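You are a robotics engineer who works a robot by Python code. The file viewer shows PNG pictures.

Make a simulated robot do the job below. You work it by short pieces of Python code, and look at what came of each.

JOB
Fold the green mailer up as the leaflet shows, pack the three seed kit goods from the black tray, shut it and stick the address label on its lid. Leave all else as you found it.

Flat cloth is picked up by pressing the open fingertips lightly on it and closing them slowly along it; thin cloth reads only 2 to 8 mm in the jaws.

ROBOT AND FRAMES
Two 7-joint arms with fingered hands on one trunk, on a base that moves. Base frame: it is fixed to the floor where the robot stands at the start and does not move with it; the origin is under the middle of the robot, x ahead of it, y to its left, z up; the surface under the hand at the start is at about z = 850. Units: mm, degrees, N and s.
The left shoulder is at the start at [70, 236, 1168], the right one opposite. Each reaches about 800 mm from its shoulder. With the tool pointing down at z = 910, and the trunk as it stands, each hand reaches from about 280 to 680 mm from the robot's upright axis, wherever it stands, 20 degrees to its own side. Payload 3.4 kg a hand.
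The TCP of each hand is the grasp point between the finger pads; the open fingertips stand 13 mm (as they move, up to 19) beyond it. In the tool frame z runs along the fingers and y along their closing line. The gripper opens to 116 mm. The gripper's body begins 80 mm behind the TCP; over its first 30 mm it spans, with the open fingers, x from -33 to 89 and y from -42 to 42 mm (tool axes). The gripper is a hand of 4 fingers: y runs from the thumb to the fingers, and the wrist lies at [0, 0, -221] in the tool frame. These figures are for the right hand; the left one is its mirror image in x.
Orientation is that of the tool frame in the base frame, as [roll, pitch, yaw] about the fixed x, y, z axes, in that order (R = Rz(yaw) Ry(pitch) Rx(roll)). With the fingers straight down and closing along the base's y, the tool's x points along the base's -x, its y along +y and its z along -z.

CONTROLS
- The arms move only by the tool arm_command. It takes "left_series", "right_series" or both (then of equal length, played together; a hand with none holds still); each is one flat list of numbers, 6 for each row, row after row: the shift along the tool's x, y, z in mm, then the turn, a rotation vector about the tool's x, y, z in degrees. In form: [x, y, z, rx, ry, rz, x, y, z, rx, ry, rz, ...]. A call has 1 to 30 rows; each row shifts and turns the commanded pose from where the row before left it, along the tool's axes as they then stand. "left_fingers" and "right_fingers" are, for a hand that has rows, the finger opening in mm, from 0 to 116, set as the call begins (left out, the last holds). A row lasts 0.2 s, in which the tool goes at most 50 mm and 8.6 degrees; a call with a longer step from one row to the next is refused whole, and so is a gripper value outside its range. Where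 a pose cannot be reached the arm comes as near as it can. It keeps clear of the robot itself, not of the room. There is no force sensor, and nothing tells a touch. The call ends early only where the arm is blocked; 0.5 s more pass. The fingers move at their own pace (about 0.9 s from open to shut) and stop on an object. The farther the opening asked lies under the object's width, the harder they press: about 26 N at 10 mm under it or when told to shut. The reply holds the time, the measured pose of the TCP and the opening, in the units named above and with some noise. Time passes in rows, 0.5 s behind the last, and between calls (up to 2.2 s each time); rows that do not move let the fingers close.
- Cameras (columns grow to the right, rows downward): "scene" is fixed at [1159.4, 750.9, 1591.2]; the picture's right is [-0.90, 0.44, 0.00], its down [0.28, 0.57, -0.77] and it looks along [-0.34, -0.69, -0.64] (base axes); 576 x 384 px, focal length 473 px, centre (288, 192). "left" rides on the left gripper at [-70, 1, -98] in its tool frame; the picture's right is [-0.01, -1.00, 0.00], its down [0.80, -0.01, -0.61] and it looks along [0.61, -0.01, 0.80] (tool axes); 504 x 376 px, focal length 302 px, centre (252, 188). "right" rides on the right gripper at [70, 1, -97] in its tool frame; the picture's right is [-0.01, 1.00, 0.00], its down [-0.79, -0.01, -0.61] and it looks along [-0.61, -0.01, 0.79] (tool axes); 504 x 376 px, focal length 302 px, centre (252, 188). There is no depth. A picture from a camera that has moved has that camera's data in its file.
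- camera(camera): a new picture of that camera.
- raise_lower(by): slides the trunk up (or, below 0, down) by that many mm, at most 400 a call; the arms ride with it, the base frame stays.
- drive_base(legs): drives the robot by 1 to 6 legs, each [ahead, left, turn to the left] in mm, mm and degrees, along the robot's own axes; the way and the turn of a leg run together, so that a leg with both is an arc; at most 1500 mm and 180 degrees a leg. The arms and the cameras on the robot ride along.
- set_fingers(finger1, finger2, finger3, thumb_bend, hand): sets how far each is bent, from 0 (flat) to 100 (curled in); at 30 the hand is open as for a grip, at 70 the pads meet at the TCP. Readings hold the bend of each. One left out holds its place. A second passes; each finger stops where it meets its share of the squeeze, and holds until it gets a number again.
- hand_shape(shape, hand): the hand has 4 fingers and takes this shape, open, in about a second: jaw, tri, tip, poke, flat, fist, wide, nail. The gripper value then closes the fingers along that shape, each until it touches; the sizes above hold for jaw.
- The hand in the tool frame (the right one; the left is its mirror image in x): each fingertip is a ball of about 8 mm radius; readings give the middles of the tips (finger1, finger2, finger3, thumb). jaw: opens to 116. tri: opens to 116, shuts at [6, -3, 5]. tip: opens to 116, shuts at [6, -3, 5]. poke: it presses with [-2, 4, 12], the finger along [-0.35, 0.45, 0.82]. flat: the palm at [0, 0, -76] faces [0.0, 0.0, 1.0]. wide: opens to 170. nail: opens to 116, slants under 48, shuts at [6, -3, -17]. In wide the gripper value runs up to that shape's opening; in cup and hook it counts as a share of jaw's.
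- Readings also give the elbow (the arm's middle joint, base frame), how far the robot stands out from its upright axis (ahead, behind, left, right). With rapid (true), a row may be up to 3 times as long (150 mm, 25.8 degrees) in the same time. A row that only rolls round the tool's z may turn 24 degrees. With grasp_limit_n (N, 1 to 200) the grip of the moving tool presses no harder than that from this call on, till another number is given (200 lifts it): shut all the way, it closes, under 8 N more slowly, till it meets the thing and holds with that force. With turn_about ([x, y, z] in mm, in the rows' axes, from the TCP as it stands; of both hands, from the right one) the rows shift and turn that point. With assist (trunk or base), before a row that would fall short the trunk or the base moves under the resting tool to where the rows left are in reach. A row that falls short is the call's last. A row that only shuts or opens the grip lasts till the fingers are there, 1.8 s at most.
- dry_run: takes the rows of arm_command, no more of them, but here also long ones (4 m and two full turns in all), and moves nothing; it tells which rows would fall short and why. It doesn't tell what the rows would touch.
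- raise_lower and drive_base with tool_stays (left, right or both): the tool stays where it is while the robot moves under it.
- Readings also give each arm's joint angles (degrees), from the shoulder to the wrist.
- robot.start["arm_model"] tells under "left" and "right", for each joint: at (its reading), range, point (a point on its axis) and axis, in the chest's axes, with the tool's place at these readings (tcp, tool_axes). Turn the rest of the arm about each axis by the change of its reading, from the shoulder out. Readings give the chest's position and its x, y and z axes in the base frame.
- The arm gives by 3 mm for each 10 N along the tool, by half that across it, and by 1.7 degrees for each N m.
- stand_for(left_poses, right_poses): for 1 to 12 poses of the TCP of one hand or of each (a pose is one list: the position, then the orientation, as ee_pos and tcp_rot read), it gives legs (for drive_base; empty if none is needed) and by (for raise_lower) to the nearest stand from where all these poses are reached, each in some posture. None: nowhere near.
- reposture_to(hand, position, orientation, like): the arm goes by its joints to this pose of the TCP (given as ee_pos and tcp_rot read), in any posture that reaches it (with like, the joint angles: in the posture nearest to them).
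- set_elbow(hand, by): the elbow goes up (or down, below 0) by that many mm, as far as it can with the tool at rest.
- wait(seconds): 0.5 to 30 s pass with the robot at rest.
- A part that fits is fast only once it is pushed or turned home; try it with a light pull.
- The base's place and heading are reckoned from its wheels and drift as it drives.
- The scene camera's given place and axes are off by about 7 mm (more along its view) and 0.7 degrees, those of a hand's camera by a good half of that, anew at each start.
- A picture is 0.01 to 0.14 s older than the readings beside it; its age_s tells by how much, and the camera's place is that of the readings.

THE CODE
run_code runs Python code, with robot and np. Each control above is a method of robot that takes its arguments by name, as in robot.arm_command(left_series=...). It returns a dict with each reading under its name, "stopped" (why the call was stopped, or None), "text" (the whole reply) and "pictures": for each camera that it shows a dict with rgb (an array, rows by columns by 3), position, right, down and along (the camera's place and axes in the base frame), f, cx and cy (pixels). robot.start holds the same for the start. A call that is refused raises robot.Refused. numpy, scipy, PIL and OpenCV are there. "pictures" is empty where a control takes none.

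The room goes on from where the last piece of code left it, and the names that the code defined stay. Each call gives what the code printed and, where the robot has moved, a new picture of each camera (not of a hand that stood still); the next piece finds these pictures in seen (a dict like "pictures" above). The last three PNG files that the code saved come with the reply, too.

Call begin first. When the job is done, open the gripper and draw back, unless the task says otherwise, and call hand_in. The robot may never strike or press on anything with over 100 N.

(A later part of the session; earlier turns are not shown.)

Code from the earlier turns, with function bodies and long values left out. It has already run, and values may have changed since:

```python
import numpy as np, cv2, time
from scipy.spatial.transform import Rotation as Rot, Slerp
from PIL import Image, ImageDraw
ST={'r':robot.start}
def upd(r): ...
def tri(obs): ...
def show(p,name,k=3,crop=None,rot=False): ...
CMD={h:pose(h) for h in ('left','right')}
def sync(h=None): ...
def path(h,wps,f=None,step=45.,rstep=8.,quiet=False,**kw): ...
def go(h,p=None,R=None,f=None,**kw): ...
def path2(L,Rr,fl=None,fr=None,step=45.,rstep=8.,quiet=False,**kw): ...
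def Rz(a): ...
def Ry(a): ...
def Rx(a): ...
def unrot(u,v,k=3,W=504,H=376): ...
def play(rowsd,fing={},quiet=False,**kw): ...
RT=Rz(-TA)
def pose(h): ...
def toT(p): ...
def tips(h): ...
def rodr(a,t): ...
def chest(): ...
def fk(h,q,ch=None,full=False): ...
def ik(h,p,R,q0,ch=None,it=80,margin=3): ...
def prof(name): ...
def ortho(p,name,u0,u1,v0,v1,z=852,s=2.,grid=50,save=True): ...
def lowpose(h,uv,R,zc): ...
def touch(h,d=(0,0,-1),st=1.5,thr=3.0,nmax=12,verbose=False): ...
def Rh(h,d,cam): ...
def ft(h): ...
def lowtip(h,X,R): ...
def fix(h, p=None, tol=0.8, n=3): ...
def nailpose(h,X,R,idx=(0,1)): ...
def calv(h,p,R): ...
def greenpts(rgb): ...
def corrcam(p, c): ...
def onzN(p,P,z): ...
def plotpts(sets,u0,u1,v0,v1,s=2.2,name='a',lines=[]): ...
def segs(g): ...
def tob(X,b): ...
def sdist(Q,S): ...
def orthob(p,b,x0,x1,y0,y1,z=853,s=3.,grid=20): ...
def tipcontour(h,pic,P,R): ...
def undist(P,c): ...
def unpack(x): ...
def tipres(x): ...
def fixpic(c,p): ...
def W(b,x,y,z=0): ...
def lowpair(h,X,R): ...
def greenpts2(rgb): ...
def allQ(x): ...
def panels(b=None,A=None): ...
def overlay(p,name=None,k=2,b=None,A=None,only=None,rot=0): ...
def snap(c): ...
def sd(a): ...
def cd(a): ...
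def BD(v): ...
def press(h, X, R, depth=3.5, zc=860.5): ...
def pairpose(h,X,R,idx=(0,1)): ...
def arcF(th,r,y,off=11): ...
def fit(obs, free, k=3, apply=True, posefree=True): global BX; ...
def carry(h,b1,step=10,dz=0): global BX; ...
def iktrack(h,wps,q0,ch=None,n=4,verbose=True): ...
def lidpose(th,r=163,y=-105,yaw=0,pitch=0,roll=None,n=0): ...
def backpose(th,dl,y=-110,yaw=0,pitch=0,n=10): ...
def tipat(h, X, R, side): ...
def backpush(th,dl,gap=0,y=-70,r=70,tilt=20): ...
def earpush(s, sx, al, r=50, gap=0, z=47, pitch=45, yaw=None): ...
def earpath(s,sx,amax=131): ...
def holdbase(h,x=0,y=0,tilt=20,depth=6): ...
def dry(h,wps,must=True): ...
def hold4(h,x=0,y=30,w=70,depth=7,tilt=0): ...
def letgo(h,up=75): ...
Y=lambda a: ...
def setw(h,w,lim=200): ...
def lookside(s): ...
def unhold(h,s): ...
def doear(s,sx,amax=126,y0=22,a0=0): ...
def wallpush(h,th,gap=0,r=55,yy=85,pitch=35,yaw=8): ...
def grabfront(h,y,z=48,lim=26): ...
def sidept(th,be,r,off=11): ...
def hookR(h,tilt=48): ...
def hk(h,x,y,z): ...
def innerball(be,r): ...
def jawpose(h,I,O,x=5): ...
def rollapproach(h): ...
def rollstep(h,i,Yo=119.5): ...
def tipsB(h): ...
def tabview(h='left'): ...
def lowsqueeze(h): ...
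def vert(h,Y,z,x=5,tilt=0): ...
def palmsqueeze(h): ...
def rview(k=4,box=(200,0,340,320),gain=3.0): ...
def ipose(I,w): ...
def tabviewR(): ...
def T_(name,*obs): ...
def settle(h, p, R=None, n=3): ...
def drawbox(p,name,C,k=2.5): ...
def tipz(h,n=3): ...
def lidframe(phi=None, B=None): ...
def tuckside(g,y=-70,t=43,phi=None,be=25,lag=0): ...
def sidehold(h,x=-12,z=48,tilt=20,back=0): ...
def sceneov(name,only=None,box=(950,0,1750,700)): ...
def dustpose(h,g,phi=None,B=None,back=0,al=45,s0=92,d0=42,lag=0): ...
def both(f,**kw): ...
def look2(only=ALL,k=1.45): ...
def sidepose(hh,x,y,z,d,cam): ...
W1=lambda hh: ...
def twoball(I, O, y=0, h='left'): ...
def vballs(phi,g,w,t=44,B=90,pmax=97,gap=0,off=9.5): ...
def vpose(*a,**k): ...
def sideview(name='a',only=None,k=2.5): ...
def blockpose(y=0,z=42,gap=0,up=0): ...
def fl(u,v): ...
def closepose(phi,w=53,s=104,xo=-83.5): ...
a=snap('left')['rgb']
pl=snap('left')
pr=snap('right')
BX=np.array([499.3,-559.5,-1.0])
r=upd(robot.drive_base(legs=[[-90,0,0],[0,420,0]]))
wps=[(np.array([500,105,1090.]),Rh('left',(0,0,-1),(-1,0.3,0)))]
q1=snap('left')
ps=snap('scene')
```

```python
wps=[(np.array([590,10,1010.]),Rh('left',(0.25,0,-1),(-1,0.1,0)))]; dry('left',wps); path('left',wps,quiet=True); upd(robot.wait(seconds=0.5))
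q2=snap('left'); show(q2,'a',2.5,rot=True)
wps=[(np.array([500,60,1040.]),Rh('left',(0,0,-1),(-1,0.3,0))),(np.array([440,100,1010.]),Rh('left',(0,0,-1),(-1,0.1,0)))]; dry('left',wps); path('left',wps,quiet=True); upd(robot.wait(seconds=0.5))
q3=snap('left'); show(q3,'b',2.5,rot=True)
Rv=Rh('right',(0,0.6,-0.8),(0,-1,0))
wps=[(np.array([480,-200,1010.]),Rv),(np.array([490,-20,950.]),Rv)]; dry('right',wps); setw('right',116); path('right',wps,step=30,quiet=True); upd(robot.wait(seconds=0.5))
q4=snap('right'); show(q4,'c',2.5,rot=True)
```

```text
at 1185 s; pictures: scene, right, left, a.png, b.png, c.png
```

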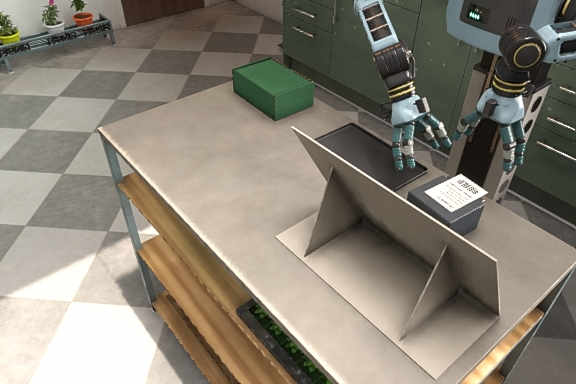

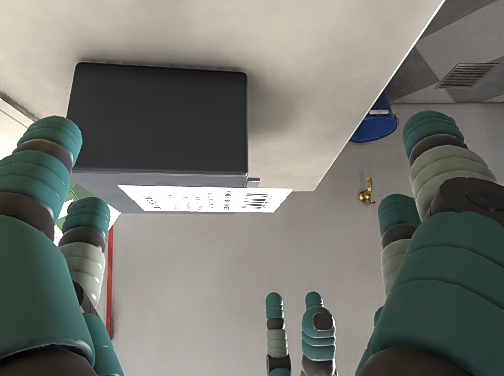

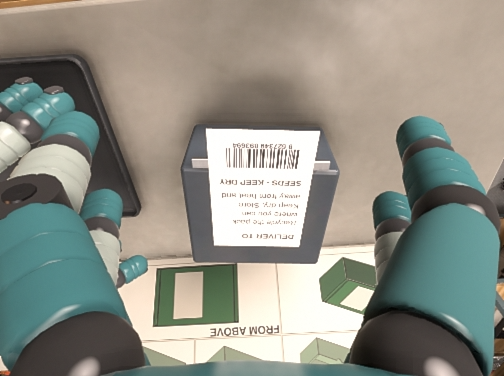

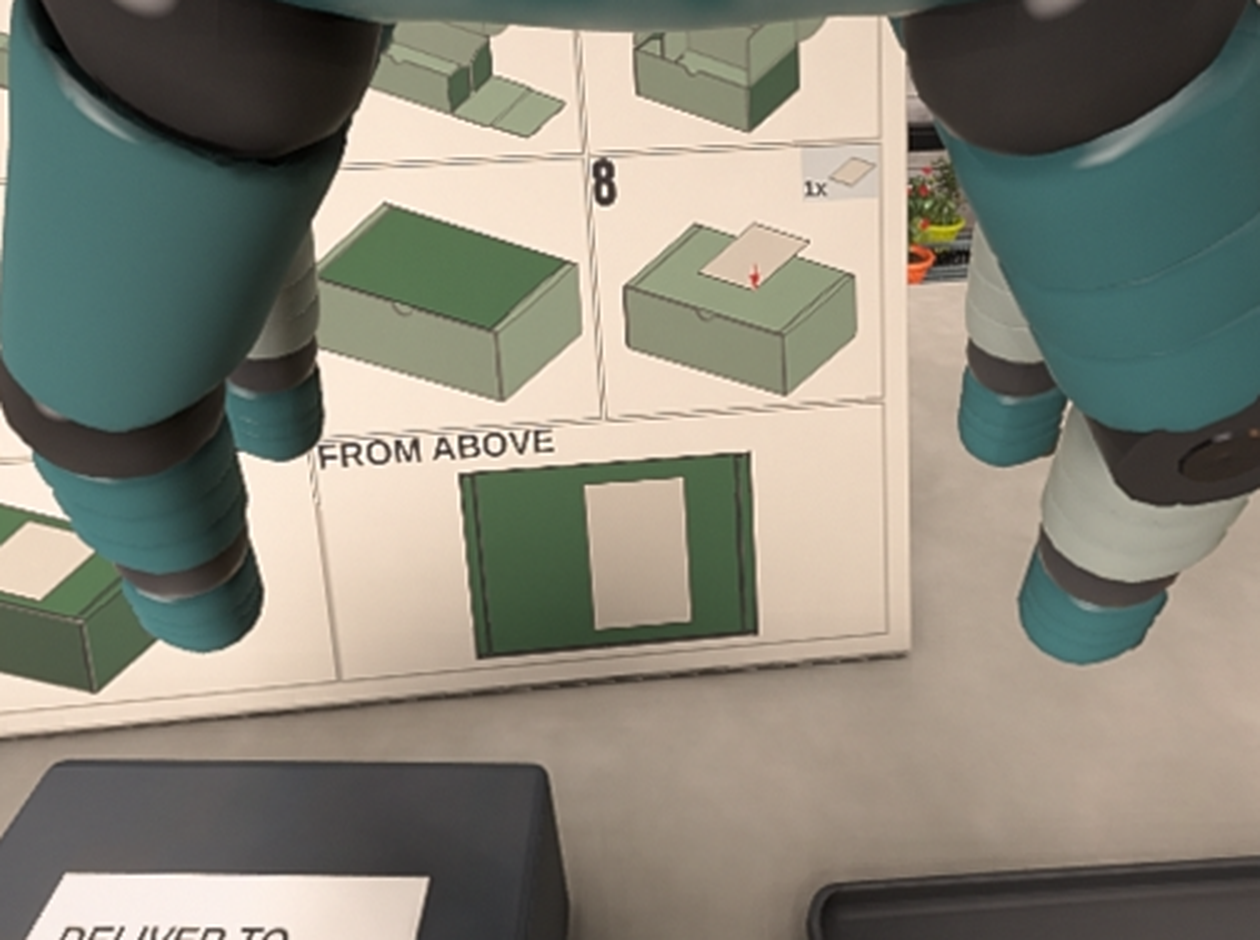

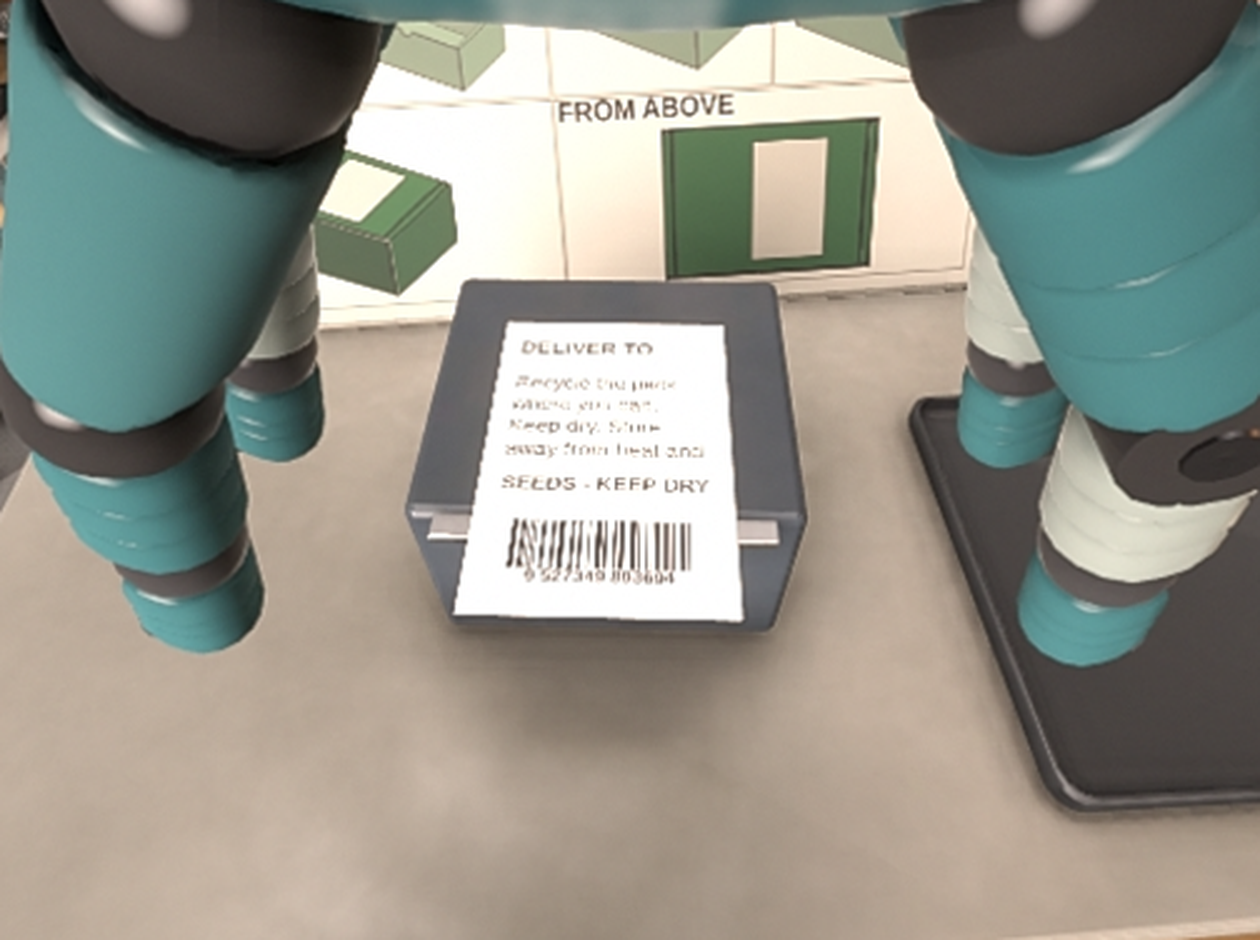

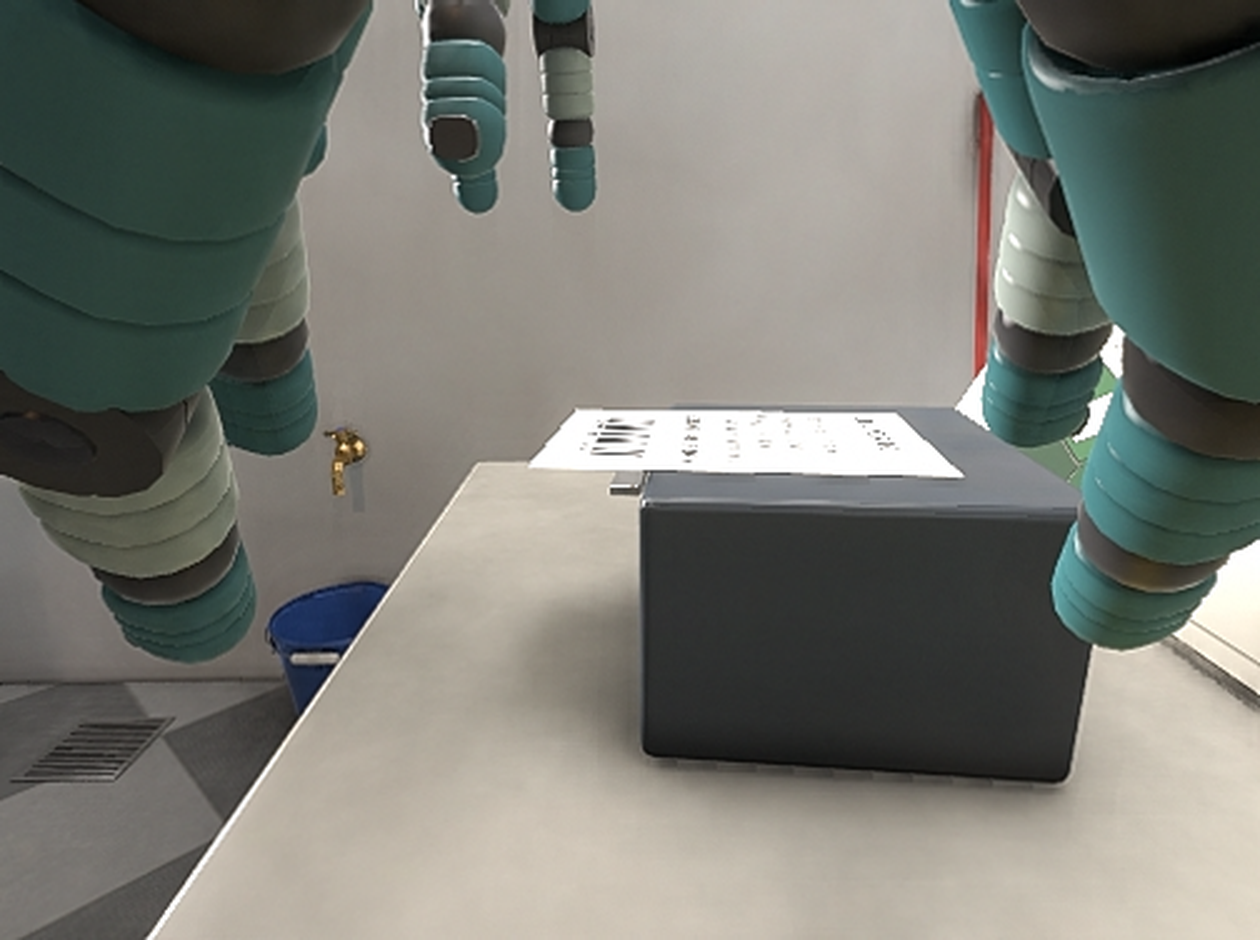

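```python
LB={}
LB['nl']=T_('near left',(q1,*fl(533,938)),(q3,*fl(453,614)),(q4,*fl(577,409)))
LB['nr']=T_('near right',(q1,*fl(784,891)),(q3,*fl(743,621)),(q4,*fl(529,467)))
LB['fl']=T_('far left',(q1,*fl(508,596)),(q3,*fl(507,322)),(q4,*fl(898,413)),(q2,*fl(64,873)))
LB['fr']=T_('far right',(q1,*fl(703,568)),(q3,*fl(724,325)),(q4,*fl(965,477)),(q2,*fl(431,877)))
T_('bar right',(q1,*fl(797,801)),(q3,*fl(779,541)),(q4,*fl(610,487)))
T_('block near right top',(q1,*fl(812,770)),(q3,*fl(804,515)),(q4,*fl(642,503)))
print(np.linalg.norm(LB['nl']-LB['nr']),np.linalg.norm(LB['fl']-LB['nl']),np.linalg.norm(LB['fr']-LB['nr']))
for src,lab in [([(459,474),(751,452),(758,635),(476,660)],[(584,486),(683,478),(692,621),(595,630)]),([(662,129),(879,118),(869,266),(665,279)],[(753,142),(828,138),(823,254),(752,259)])]:
    Hm=cv2.getPerspectiveTransform(np.float32(src),np.float32([(73,111),(73,-111),(-73,-111),(-73,111)]))
    L=cv2.perspectiveTransform(np.float32([lab]),Hm)[0]; print(L.round(1),L.mean(0))
```

```text
near left [464.6 147.6 925.1] [1.0, 1.8, 1.6]
near right [456.3  71.6 924.5] [1.3, 1.5, 2.5]
far left [578.1 134.9 925.2] [0.9, 1.2, 2.7, 2.7]
far right [569.9  58.1 924.8] [0.9, 0.7, 2.6, 1.1]
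bar right [479.5  56.9 923.6] [1.3, 0.4, 1.5]
block near right top [487.7  47.6 922.5] [1.6, 0.7, 1.2]
76.42847194786047 114.2551985109732 114.4315786397766
[[ 56.7  18.2]
 [ 57.  -57.7]
 [-56.8 -59. ]
 [-57.2  17.4]] [ -0.1 -20.3]
[[ 56.7  18.6]
 [ 56.7 -58.9]
 [-57.4 -59.5]
 [-58.   17.6]] [ -0.5 -20.5]
at 1185 s; pictures: none, as the robot has not moved
```

```python
la=np.array([0.9934,-0.1147,0]); ln=np.array([0.1147,0.9934,0]); le=np.array([460.5,109.6,924.8])
def labpose(depth=10.5,pitch=2,up=0):
    R=Rh('left',la*cd(pitch)-np.array([0,0,sd(pitch)]),ln); return le+la*depth+[0,0,up]-5*R[:,2],R
c,Rc=chest(); q0=np.array(ST['r']['left_joint angles'])
wpsL=[(np.array([420,130,1020.]),Rh('left',(0.3,0,-1),ln)),labpose(-50,40,50),labpose(-45,2),labpose(),labpose(10.5,20,60)]
for du in (0,-100,-200):
  for dz in (-250,-170,-90,0):
    ch=(c+np.array([du,0,dz]),Rc); q=q0.copy()
    for f_ in (0.33,0.66,1): q,e0=ik('left',*pose('left'),q,(c+np.array([du,0,dz])*f_,Rc))
    w,q1=iktrack('left',wpsL[:4],q,ch,n=8,verbose=False); print(du,dz,round(e0,3),round(w,3),np.round(q1),fk('left',q1,ch,True)[2][3].round())
dry('left',wpsL,must=False)
```

```text
0 -250 0.001 0.342 [ 147.  100. -144.  141. -161.   36.   68.] [ 37. 361. 911.]
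0 -170 0.0 0.315 [ 136.  110. -144.  141. -161.   26.   56.] [ -4. 351. 955.]
0 -90 0.0 0.38 [ 126.  113. -144.  138. -161.   18.   51.] [ -25.  347. 1036.]
0 0 0.0 0.564 [ 117.  106. -144.  130. -161.   10.   53.] [ -10.  355. 1150.]
-100 -250 0.002 0.01 [  18.   10.    5.  126. -161.   56.   -4.] [ 47. 138. 702.]
-100 -170 0.0 0.002 [   6.   10.    4.  122. -161.   41.   -6.] [ -8. 137. 764.]
-100 -90 0.001 0.002 [  -1.   12.    2.  115. -160.   25.   -6.] [-44. 146. 841.]
-100 0 0.0 0.009 [  -5.   13.   -2.  101. -147.    8.  -20.] [-58. 148. 930.]
-200 -250 0.328 0.899 [  90.   19. -141.    5.   53.   50.  -93.] [ 98. 162. 925.]
-200 -170 0.262 0.878 [  71.   16. -115.    5.   69.   51. -134.] [ 86. 139. 931.]
-200 -90 0.166 0.006 [  19.   13.   -4.   90. -158.   20.   -8.] [-51. 147. 866.]
-200 0 0.119 0.003 [  18.   15.   -9.   75. -137.    4.  -26.] [-58. 152. 954.]
left hand would fall short: row 2, 3, 4, 5 (row 2: joint 4 at its end (1 is at the shoulder); short by 11.0 mm and 8.0 degrees; another posture of the arm reaches the last pose; with assist the robot looks for a place from which the rows are in reach)
at 1185 s; pictures: scene
```

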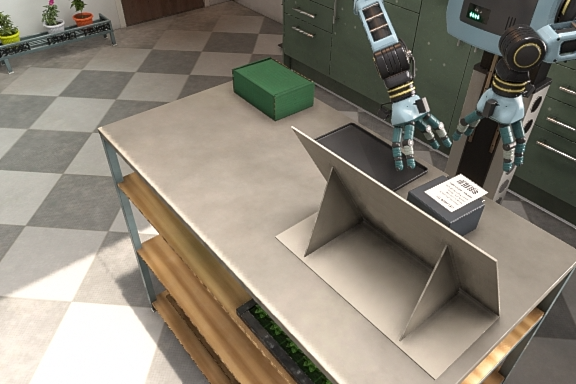

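```python
go('right',np.array([520,-130,1000.]),Rv,quiet=True)
r=upd(robot.drive_base(legs=[[-130,0,0]])); sync(); r=upd(robot.raise_lower(by=-40)); sync(); c,Rc=chest(); print(c,pose('left')[0],pose('right')[0])
def labpose(depth=10.5,pitch=2,up=0,cs=1):
    R=Rh('left',la*cd(pitch)-np.array([0,0,sd(pitch)]),cs*ln); return le+la*depth+[0,0,up]-5*R[:,2],R
for cs in (1,-1):
    for qg in ([10,25,-20,105,0,-20,0],[10,25,-20,105,-90,20,0],[10,25,-20,105,90,20,0],[30,40,-45,110,-150,30,0]):
        q,e=ik('left',*labpose(-60,15,60,cs),np.array(qg,float),(c,Rc))
        w,q1=iktrack('left',[labpose(-45,2,0,cs),labpose(cs=cs)],q,(c,Rc),n=8,verbose=False)
        w2,q2=iktrack('left',[labpose(0,22,80,cs)],q1,(c,Rc),n=8,verbose=False)
        print(cs,round(e,3),np.round(q),round(w,3),np.round(q1),round(w2,3),np.round(q2),fk('left',q1,(c,Rc),True)[2][3].round())
```

```text
[-159.  -147.5 1159.6] [313.8 101.8 969.2] [ 392.8 -127.4  958.4]
1 0.0 [ 38.  77. -59. 128.  -9. -42. -93.] 0.001 [ 32.  57. -59. 101. -50. -35. -68.] 0.0 [  59.   68.  -68.  116.   18.  -44. -113.] [   9.  304. 1022.]
1 0.001 [  -4.   15.    5.  128. -161.   49.   -0.] 0.001 [   2.   14.   -2.  101. -158.   15.   -7.] 0.017 [  17.   32.  -10.  116. -160.   57.   19.] [-56. 152. 895.]
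1 0.026 [ 122.   70. -144.  128.  161.   47.  117.] 0.001 [  94.   50. -139.  101.  140.   60.  144.] 0.163 [ 119.   62. -144.  114.  161.   35.  125.] [  98.  287. 1151.]
1 0.002 [  -4.   15.    5.  128. -161.   49.   -0.] 0.001 [   2.   14.   -2.  101. -159.   15.   -7.] 0.017 [  17.   32.  -10.  116. -160.   57.   19.] [-56. 152. 895.]
-1 0.0 [ -4.  29.   0. 128.  15. -46.  16.] 0.001 [  2.  19.  -6. 101.   7. -13.  12.] 0.0 [ 16.  29.  -7. 116.  20. -59.  15.] [-54. 175. 901.]
-1 0.0 [  2.  60. -17. 128.   2. -41.  58.] 0.001 [  5.  32. -18. 101. -30. -16.  62.] 0.0 [ 31.  58. -35. 116.  21. -49.  48.] [-44. 228. 928.]
-1 0.021 [ 116.   73. -144.  128.  161.   46.  -65.] 0.001 [  92.   51. -137.  101.  139.   59.  -38.] 0.163 [ 119.   62. -144.  114.  161.   35.  -55.] [  94.  290. 1146.]
-1 0.021 [  -4.   20.    4.  128. -161.   48. -169.] 0.092 [   4.   28.   -9.  100. -161.   11. -169.] 0.002 [  16.   27.   -6.  116. -160.   59. -167.] [-49. 211. 917.]
at 1189 s; pictures: scene, right, left
```

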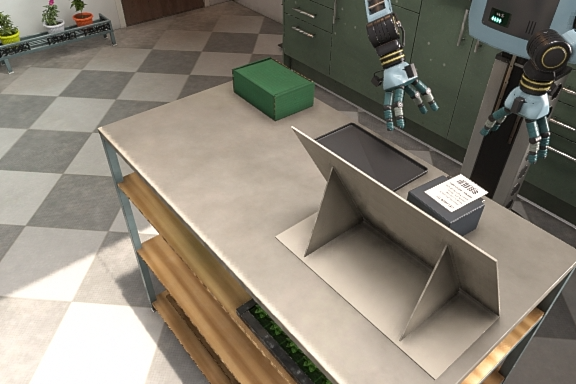

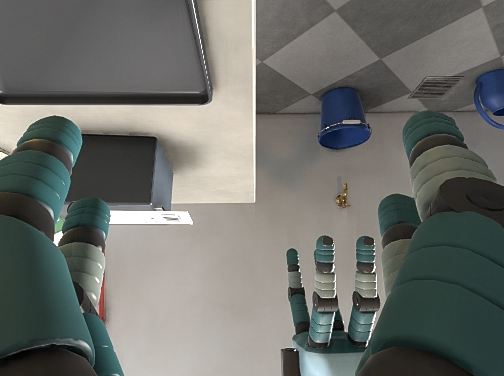

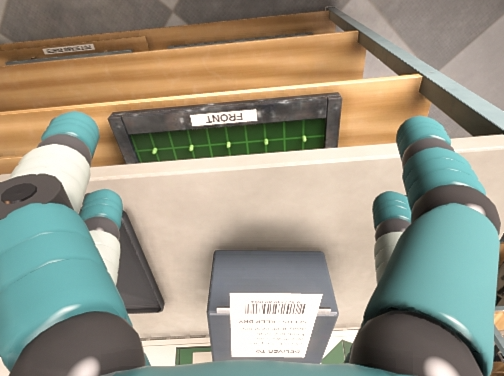

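```python
def repost(h,p,R,like):
    pb=RT.T@np.array(p,float); e=Rot.from_matrix(RT.T@R).as_euler('xyz',degrees=True)
    r=upd(robot.reposture_to(hand=h,position=[float(x) for x in pb],orientation=[float(x) for x in e],like=[float(x) for x in like])); sync(h)
    print(r['stopped'],pose(h)[0],ST['r'][h+'_joint angles'])
setw('left',30); go('left',np.array([320,110,1060.]),quiet=True)
Pt=labpose(-55,10,110,-1); q,e=ik('left',*Pt,np.array([5,45,-15,125,5,-42,35.]),(c,Rc)); print(q,e)
repost('left',*Pt,q)
```

```text
[  0.6  47.5  -6.1 130.5   9.1 -43.1  40.2] 0.0001291212115033845
None [ 400.1  116.9 1035.8] [14.2, 72.8, -27.1, 131.1, -3.3, -41.6, 75.7]
at 1196 s; pictures: scene, left
```

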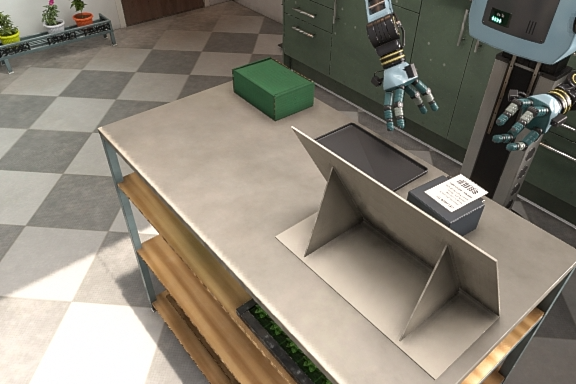

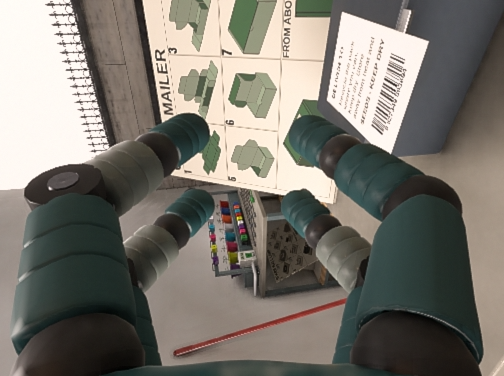

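```python
wps=[labpose(-45,2,40,-1),labpose(-25,2,0,-1)]; dry('left',wps+[labpose(cs=-1)]); path('left',wps,step=20)
Rv2=Rh('right',(0.1,0.62,-0.78),(-0.15,-1,0)); wps=[(np.array([440,-70,945.]),Rv2)]; dry('right',wps); path('right',wps,step=30,quiet=True); upd(robot.wait(seconds=0.5))
LAB=[le+38.2*ln,le-38.2*ln,le+114.3*la-38.2*ln,le+114.3*la+38.2*ln]
q5=snap('left'); q6=snap('right'); drawbox(q5,'a',[LAB]); drawbox(q6,'b',[LAB]); print(tips('left'))
```

```text
left: p=[430.8 112.8 923.7] err=[ 0.1 -0.3 -1.3] rerr=[-0.1  0.1 -0. ] w=29.1 q=[  1.5  46.2 -24.4 110.1 -46.1 -24.6  88.7]
[[434.5  93.2 946. ]
 [439.5 131.9 945.8]
 [438.1 131.  900.5]
 [432.4  94.5 900.6]]
at 1199 s; pictures: scene, right, left, a.png, b.png
```

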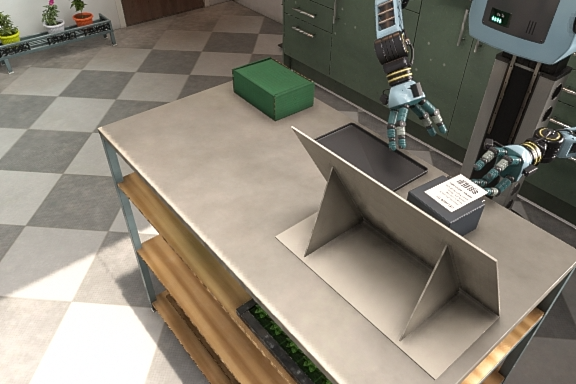

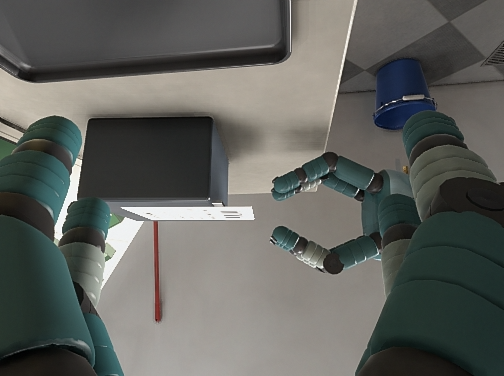

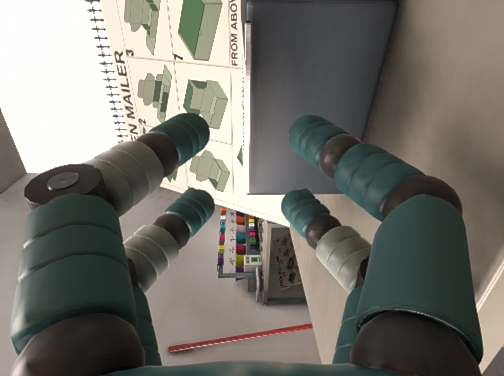

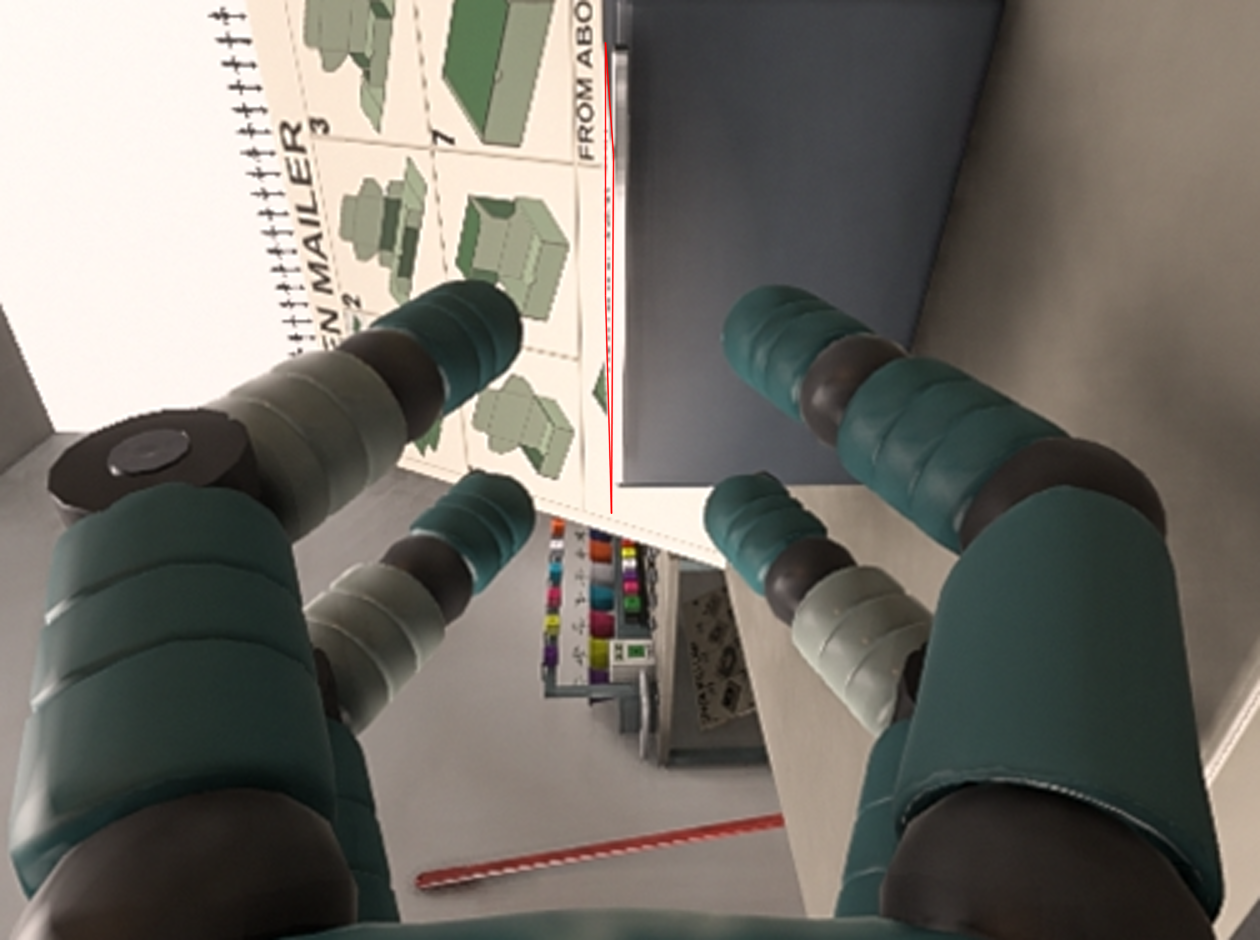

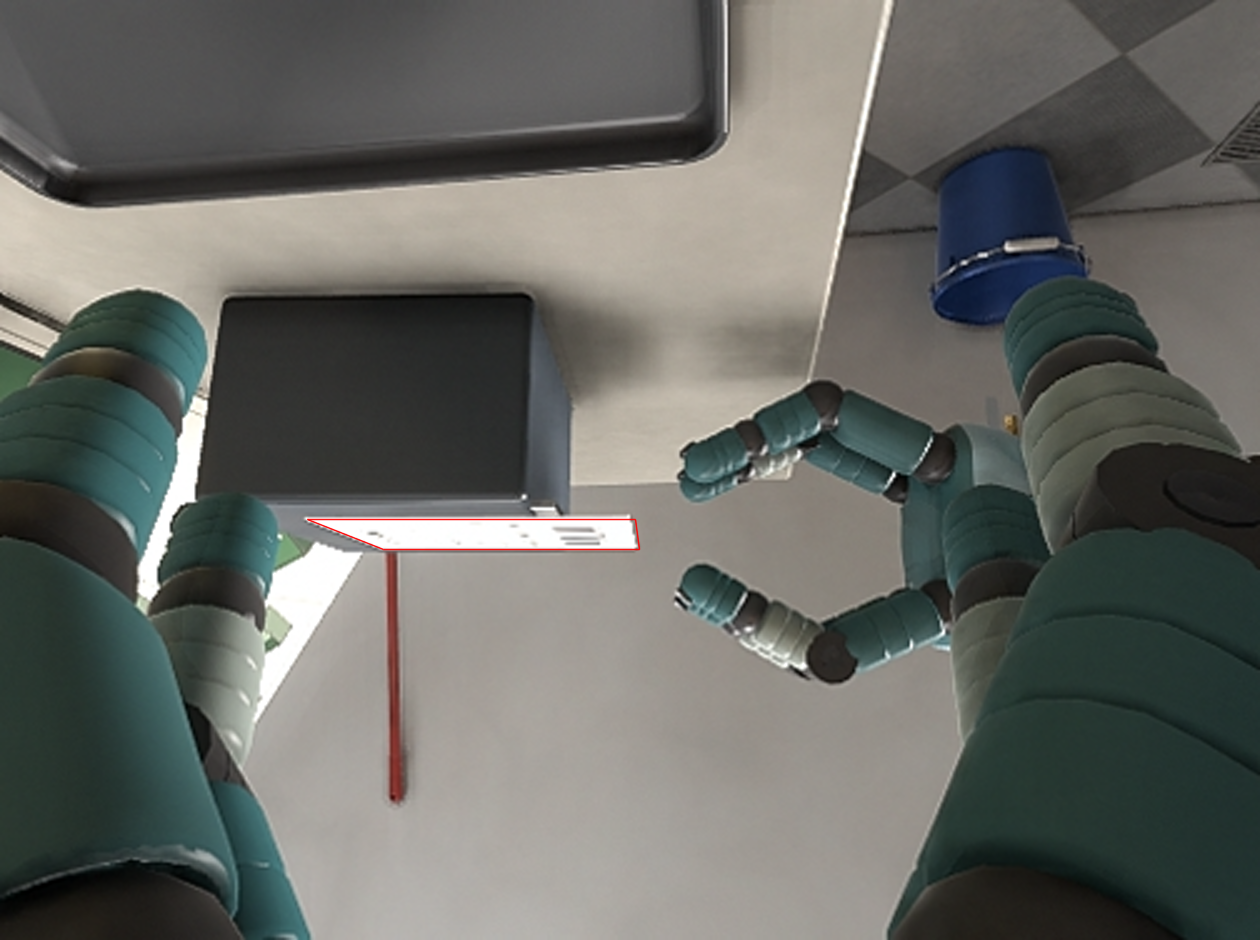

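```python
setw('left',16)
go('left',*labpose(9.5,1,1.0,-1),step=5); t=tipz('left',2); print(t.round(1),t.mean(0)-le)
drawbox(snap('right'),'a',[LAB])
go('left',f=0,grasp_limit_n=14,quiet=True); upd(robot.wait(seconds=1)); t=tips('left'); print(ST['r']['left_gripper_width'],t.round(1),t.mean(0)-le)
drawbox(snap('right'),'b',[LAB]); drawbox(snap('left'),'c',[LAB])
```

```text
left: p=[464.1 107.9 924.2] err=[-0.9 -1.2 -1.7] rerr=[0.4 0.1 0.1] w=16.4 q=[  9.4  42.  -27.6 102.2 -46.5 -22.   87.7]
[[465.6  88.3 940.2]
 [471.3 126.5 939.7]
 [471.1 127.  907.8]
 [465.3  89.5 907.8]] [ 7.8 -1.8 -0.9]
0.2 [[466.4  88.4 929.4]
 [471.3 126.6 930. ]
 [470.4 126.  918.9]
 [465.8  89.6 918.7]] [ 8.  -1.9 -0.6]
at 1206 s; pictures: scene, left, a.png, b.png, c.png
```

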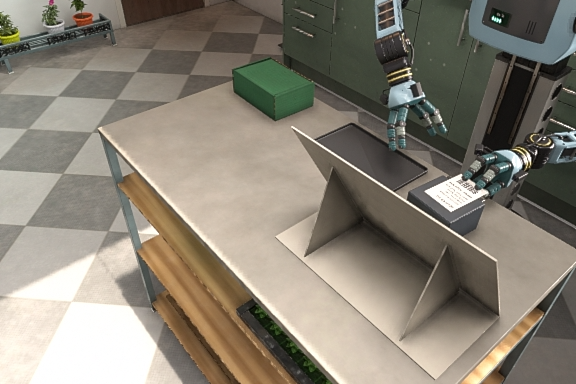

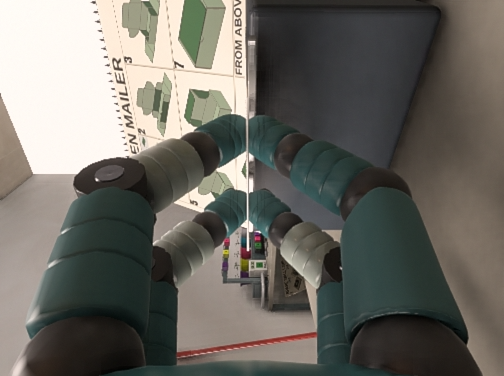

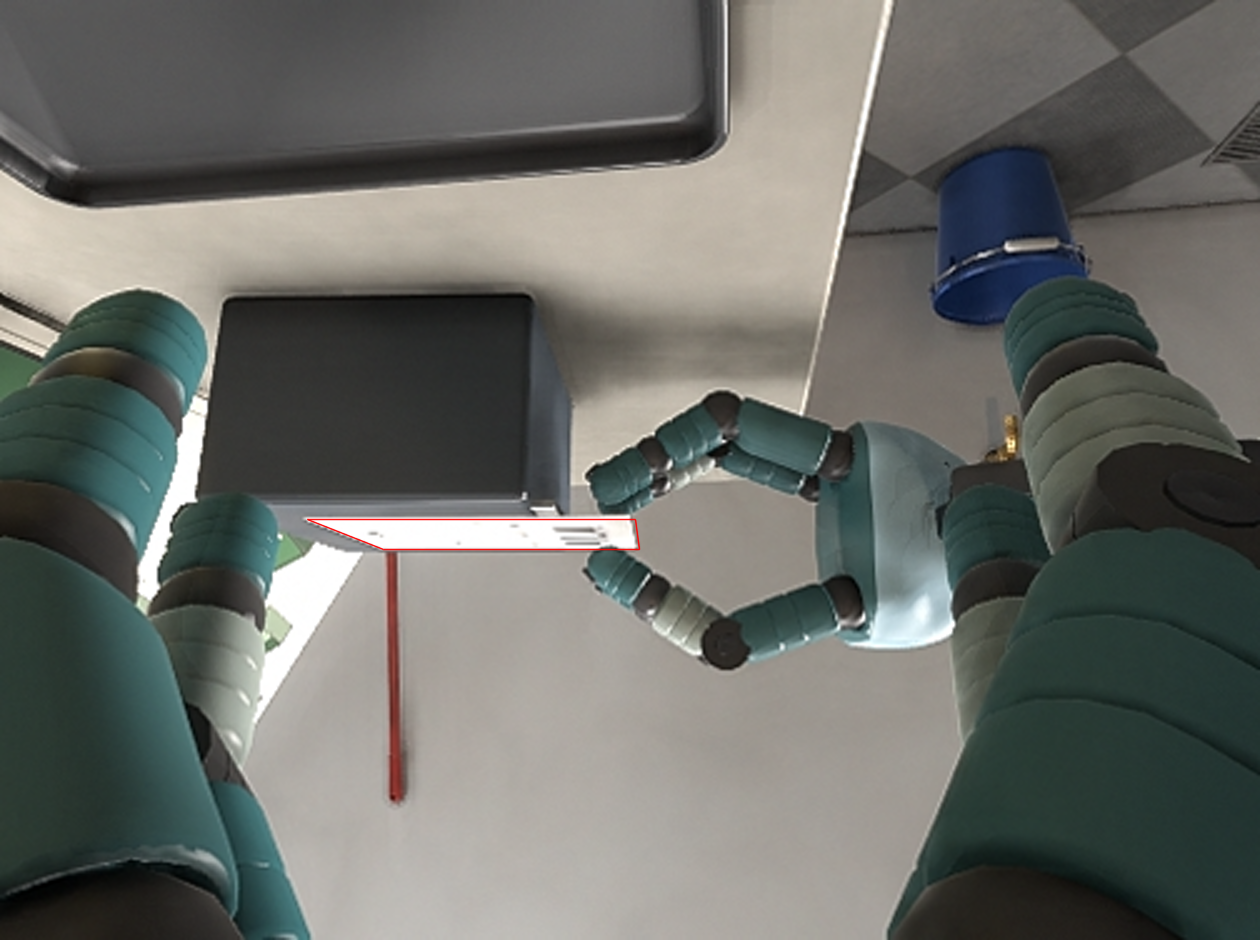

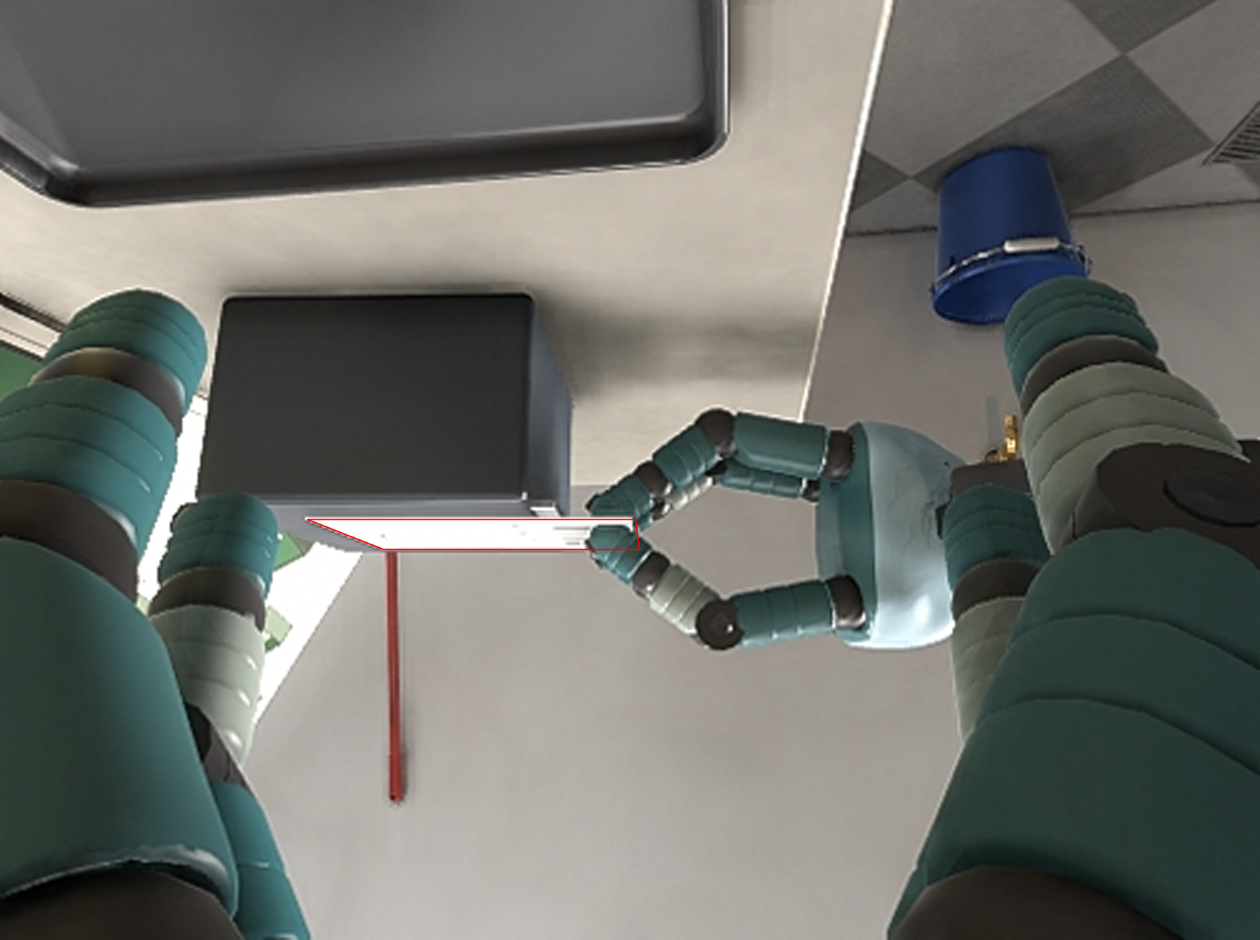

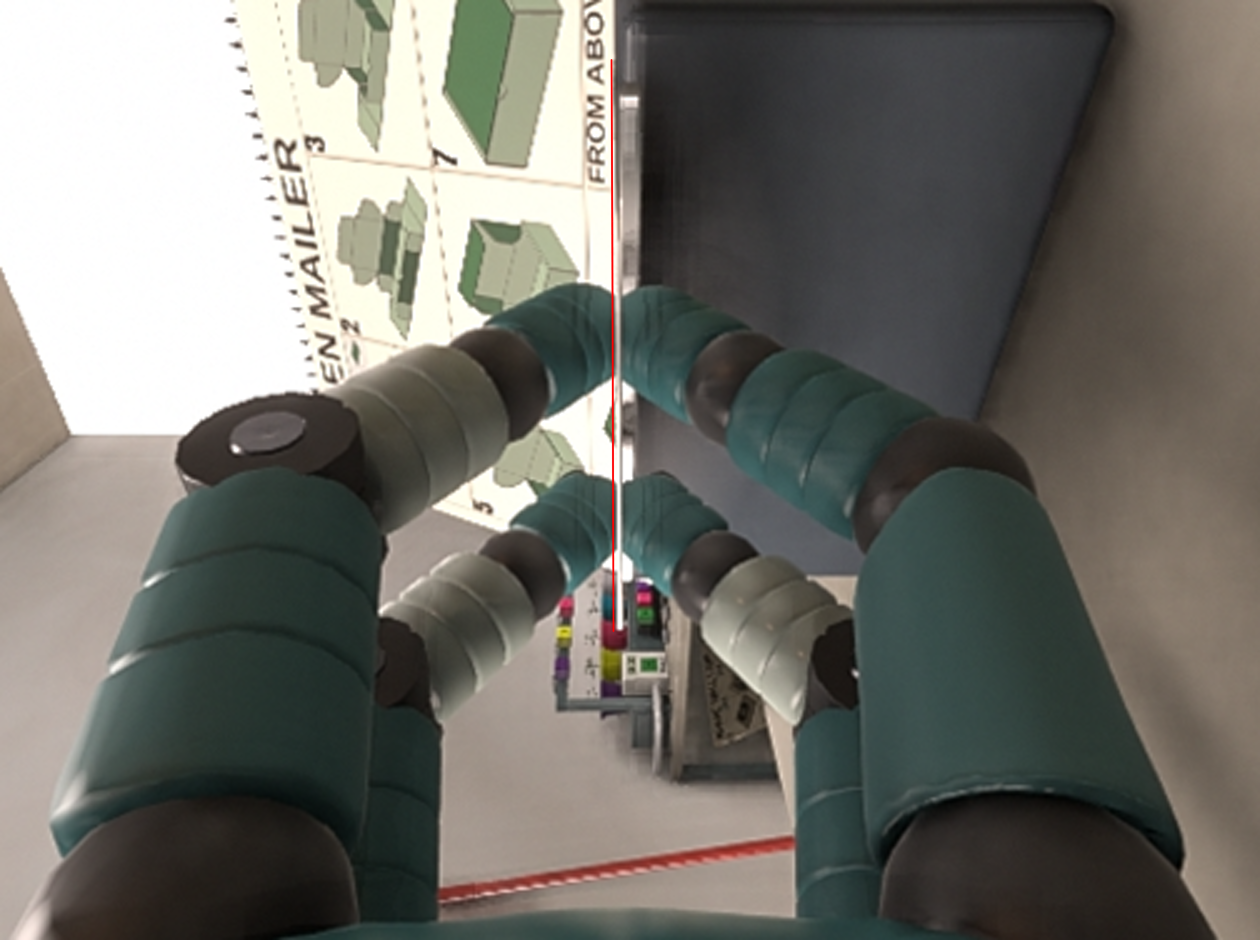

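```python
go('left',CMD['left'][0]+[0,0,8]-3*la,step=2); upd(robot.wait(seconds=0.5)); print(pose('left')[0]-CMD['left'][0])
p=snap('right'); show(p,'a',5,(70,130,370,300),rot=True); show(snap('left'),'b',2)
```

```text
left: p=[462.2 109.1 934.2] err=[ 0.2 -0.4  0.3] rerr=[0.2 0.2 0.1] w=0.2 q=[  9.6  44.1 -28.  104.3 -43.6 -23.5  86.5]
[ 0.2 -0.4  0.2]
at 1208 s; pictures: scene, left, a.png, b.png
```

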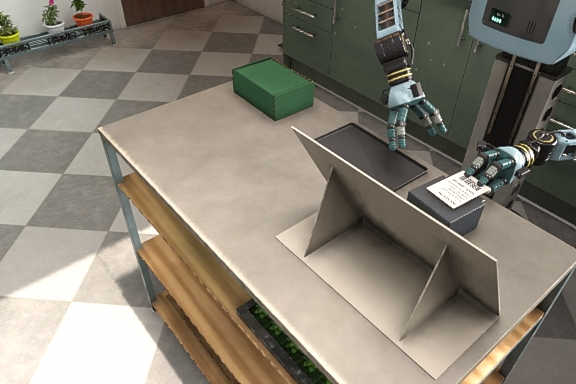

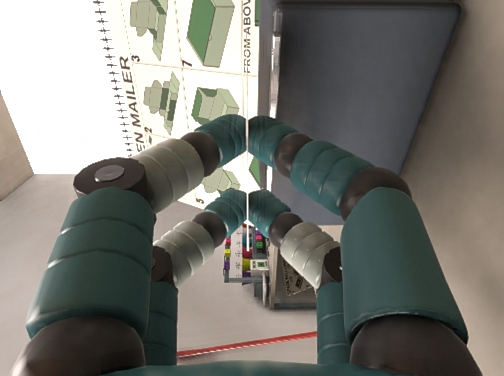

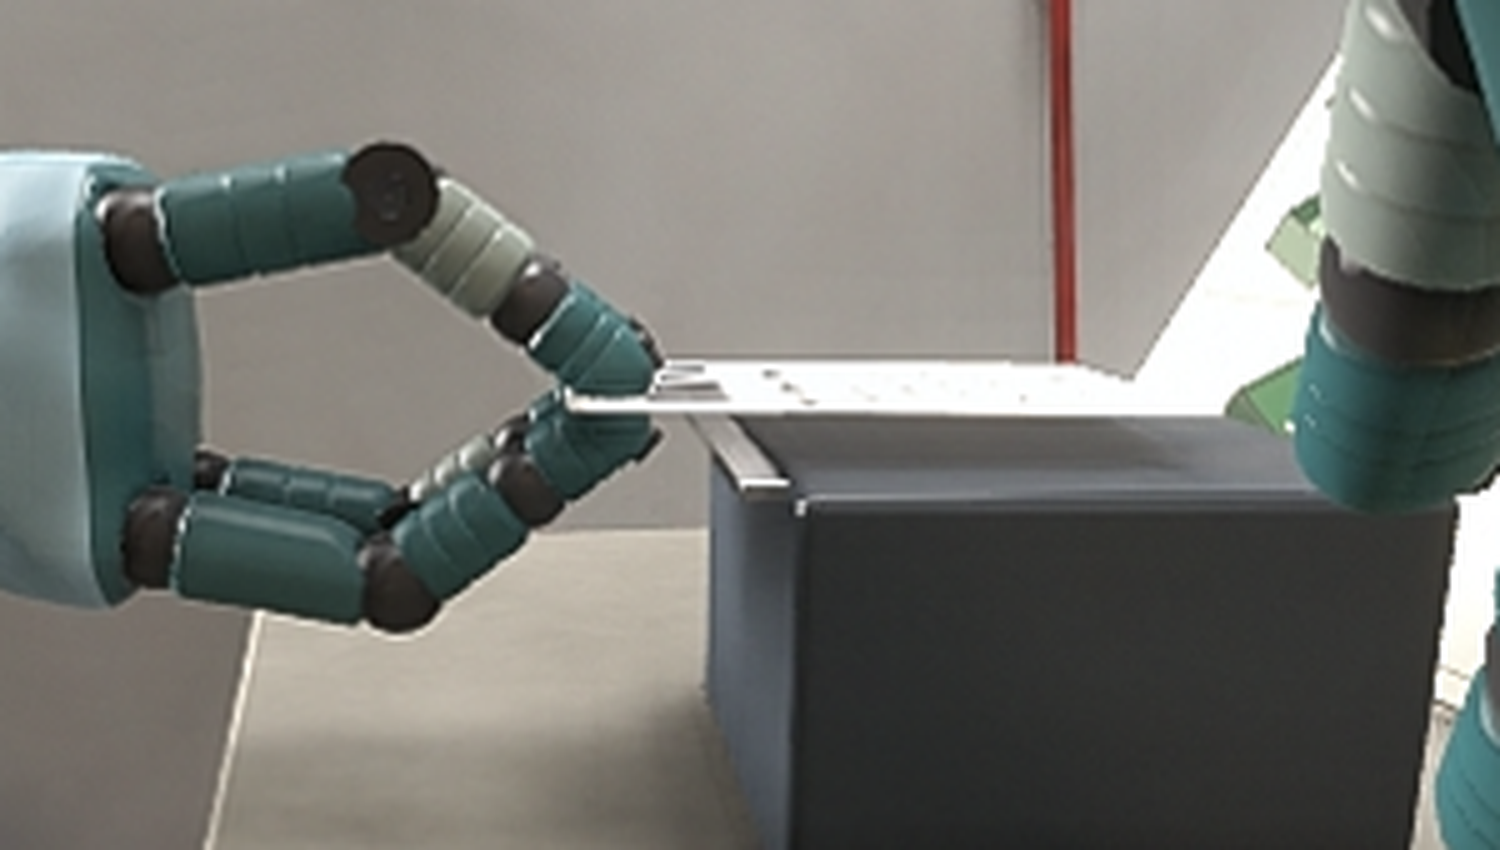

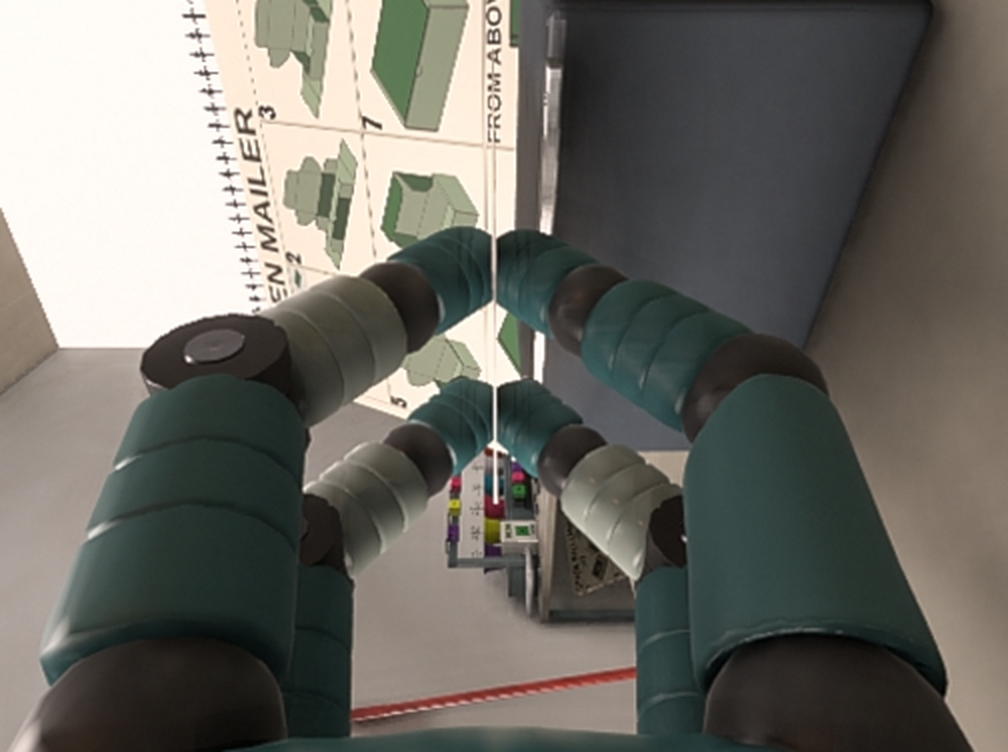

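```python
wps=[labpose(0,5,45,-1),labpose(0,15,120,-1)]; dry('left',wps); path('left',wps,step=15,rstep=4,quiet=True)
Rr0=Rh('right',(0.1,0.1,-1),(0,-1,0))
wps=[(np.array([430,-150,1020.]),CMD['right'][1]),(np.array([400,-400,1060.]),Rr0)]; dry('right',wps); path('right',wps,quiet=True)
r=upd(robot.drive_base(legs=[[0,-380,0]])); print(r['stopped']); sync(); print(chest()[0],pose('left')[0],pose('right')[0],ST['r']['robot x, y, heading'])
pr=snap('right'); overlay(pr,'a',2.5,only=['F','lid','sL','sR','R']); show(snap('left'),'b',2)
```

```text
None
[-157.9 -522.5 1160.5] [ 455.4 -258.3 1046.3] [ 403.8 -770.3 1059.4] [-37.8, -547.2, 13.4]
at 1215 s; pictures: scene, right, left, a.png, b.png
```

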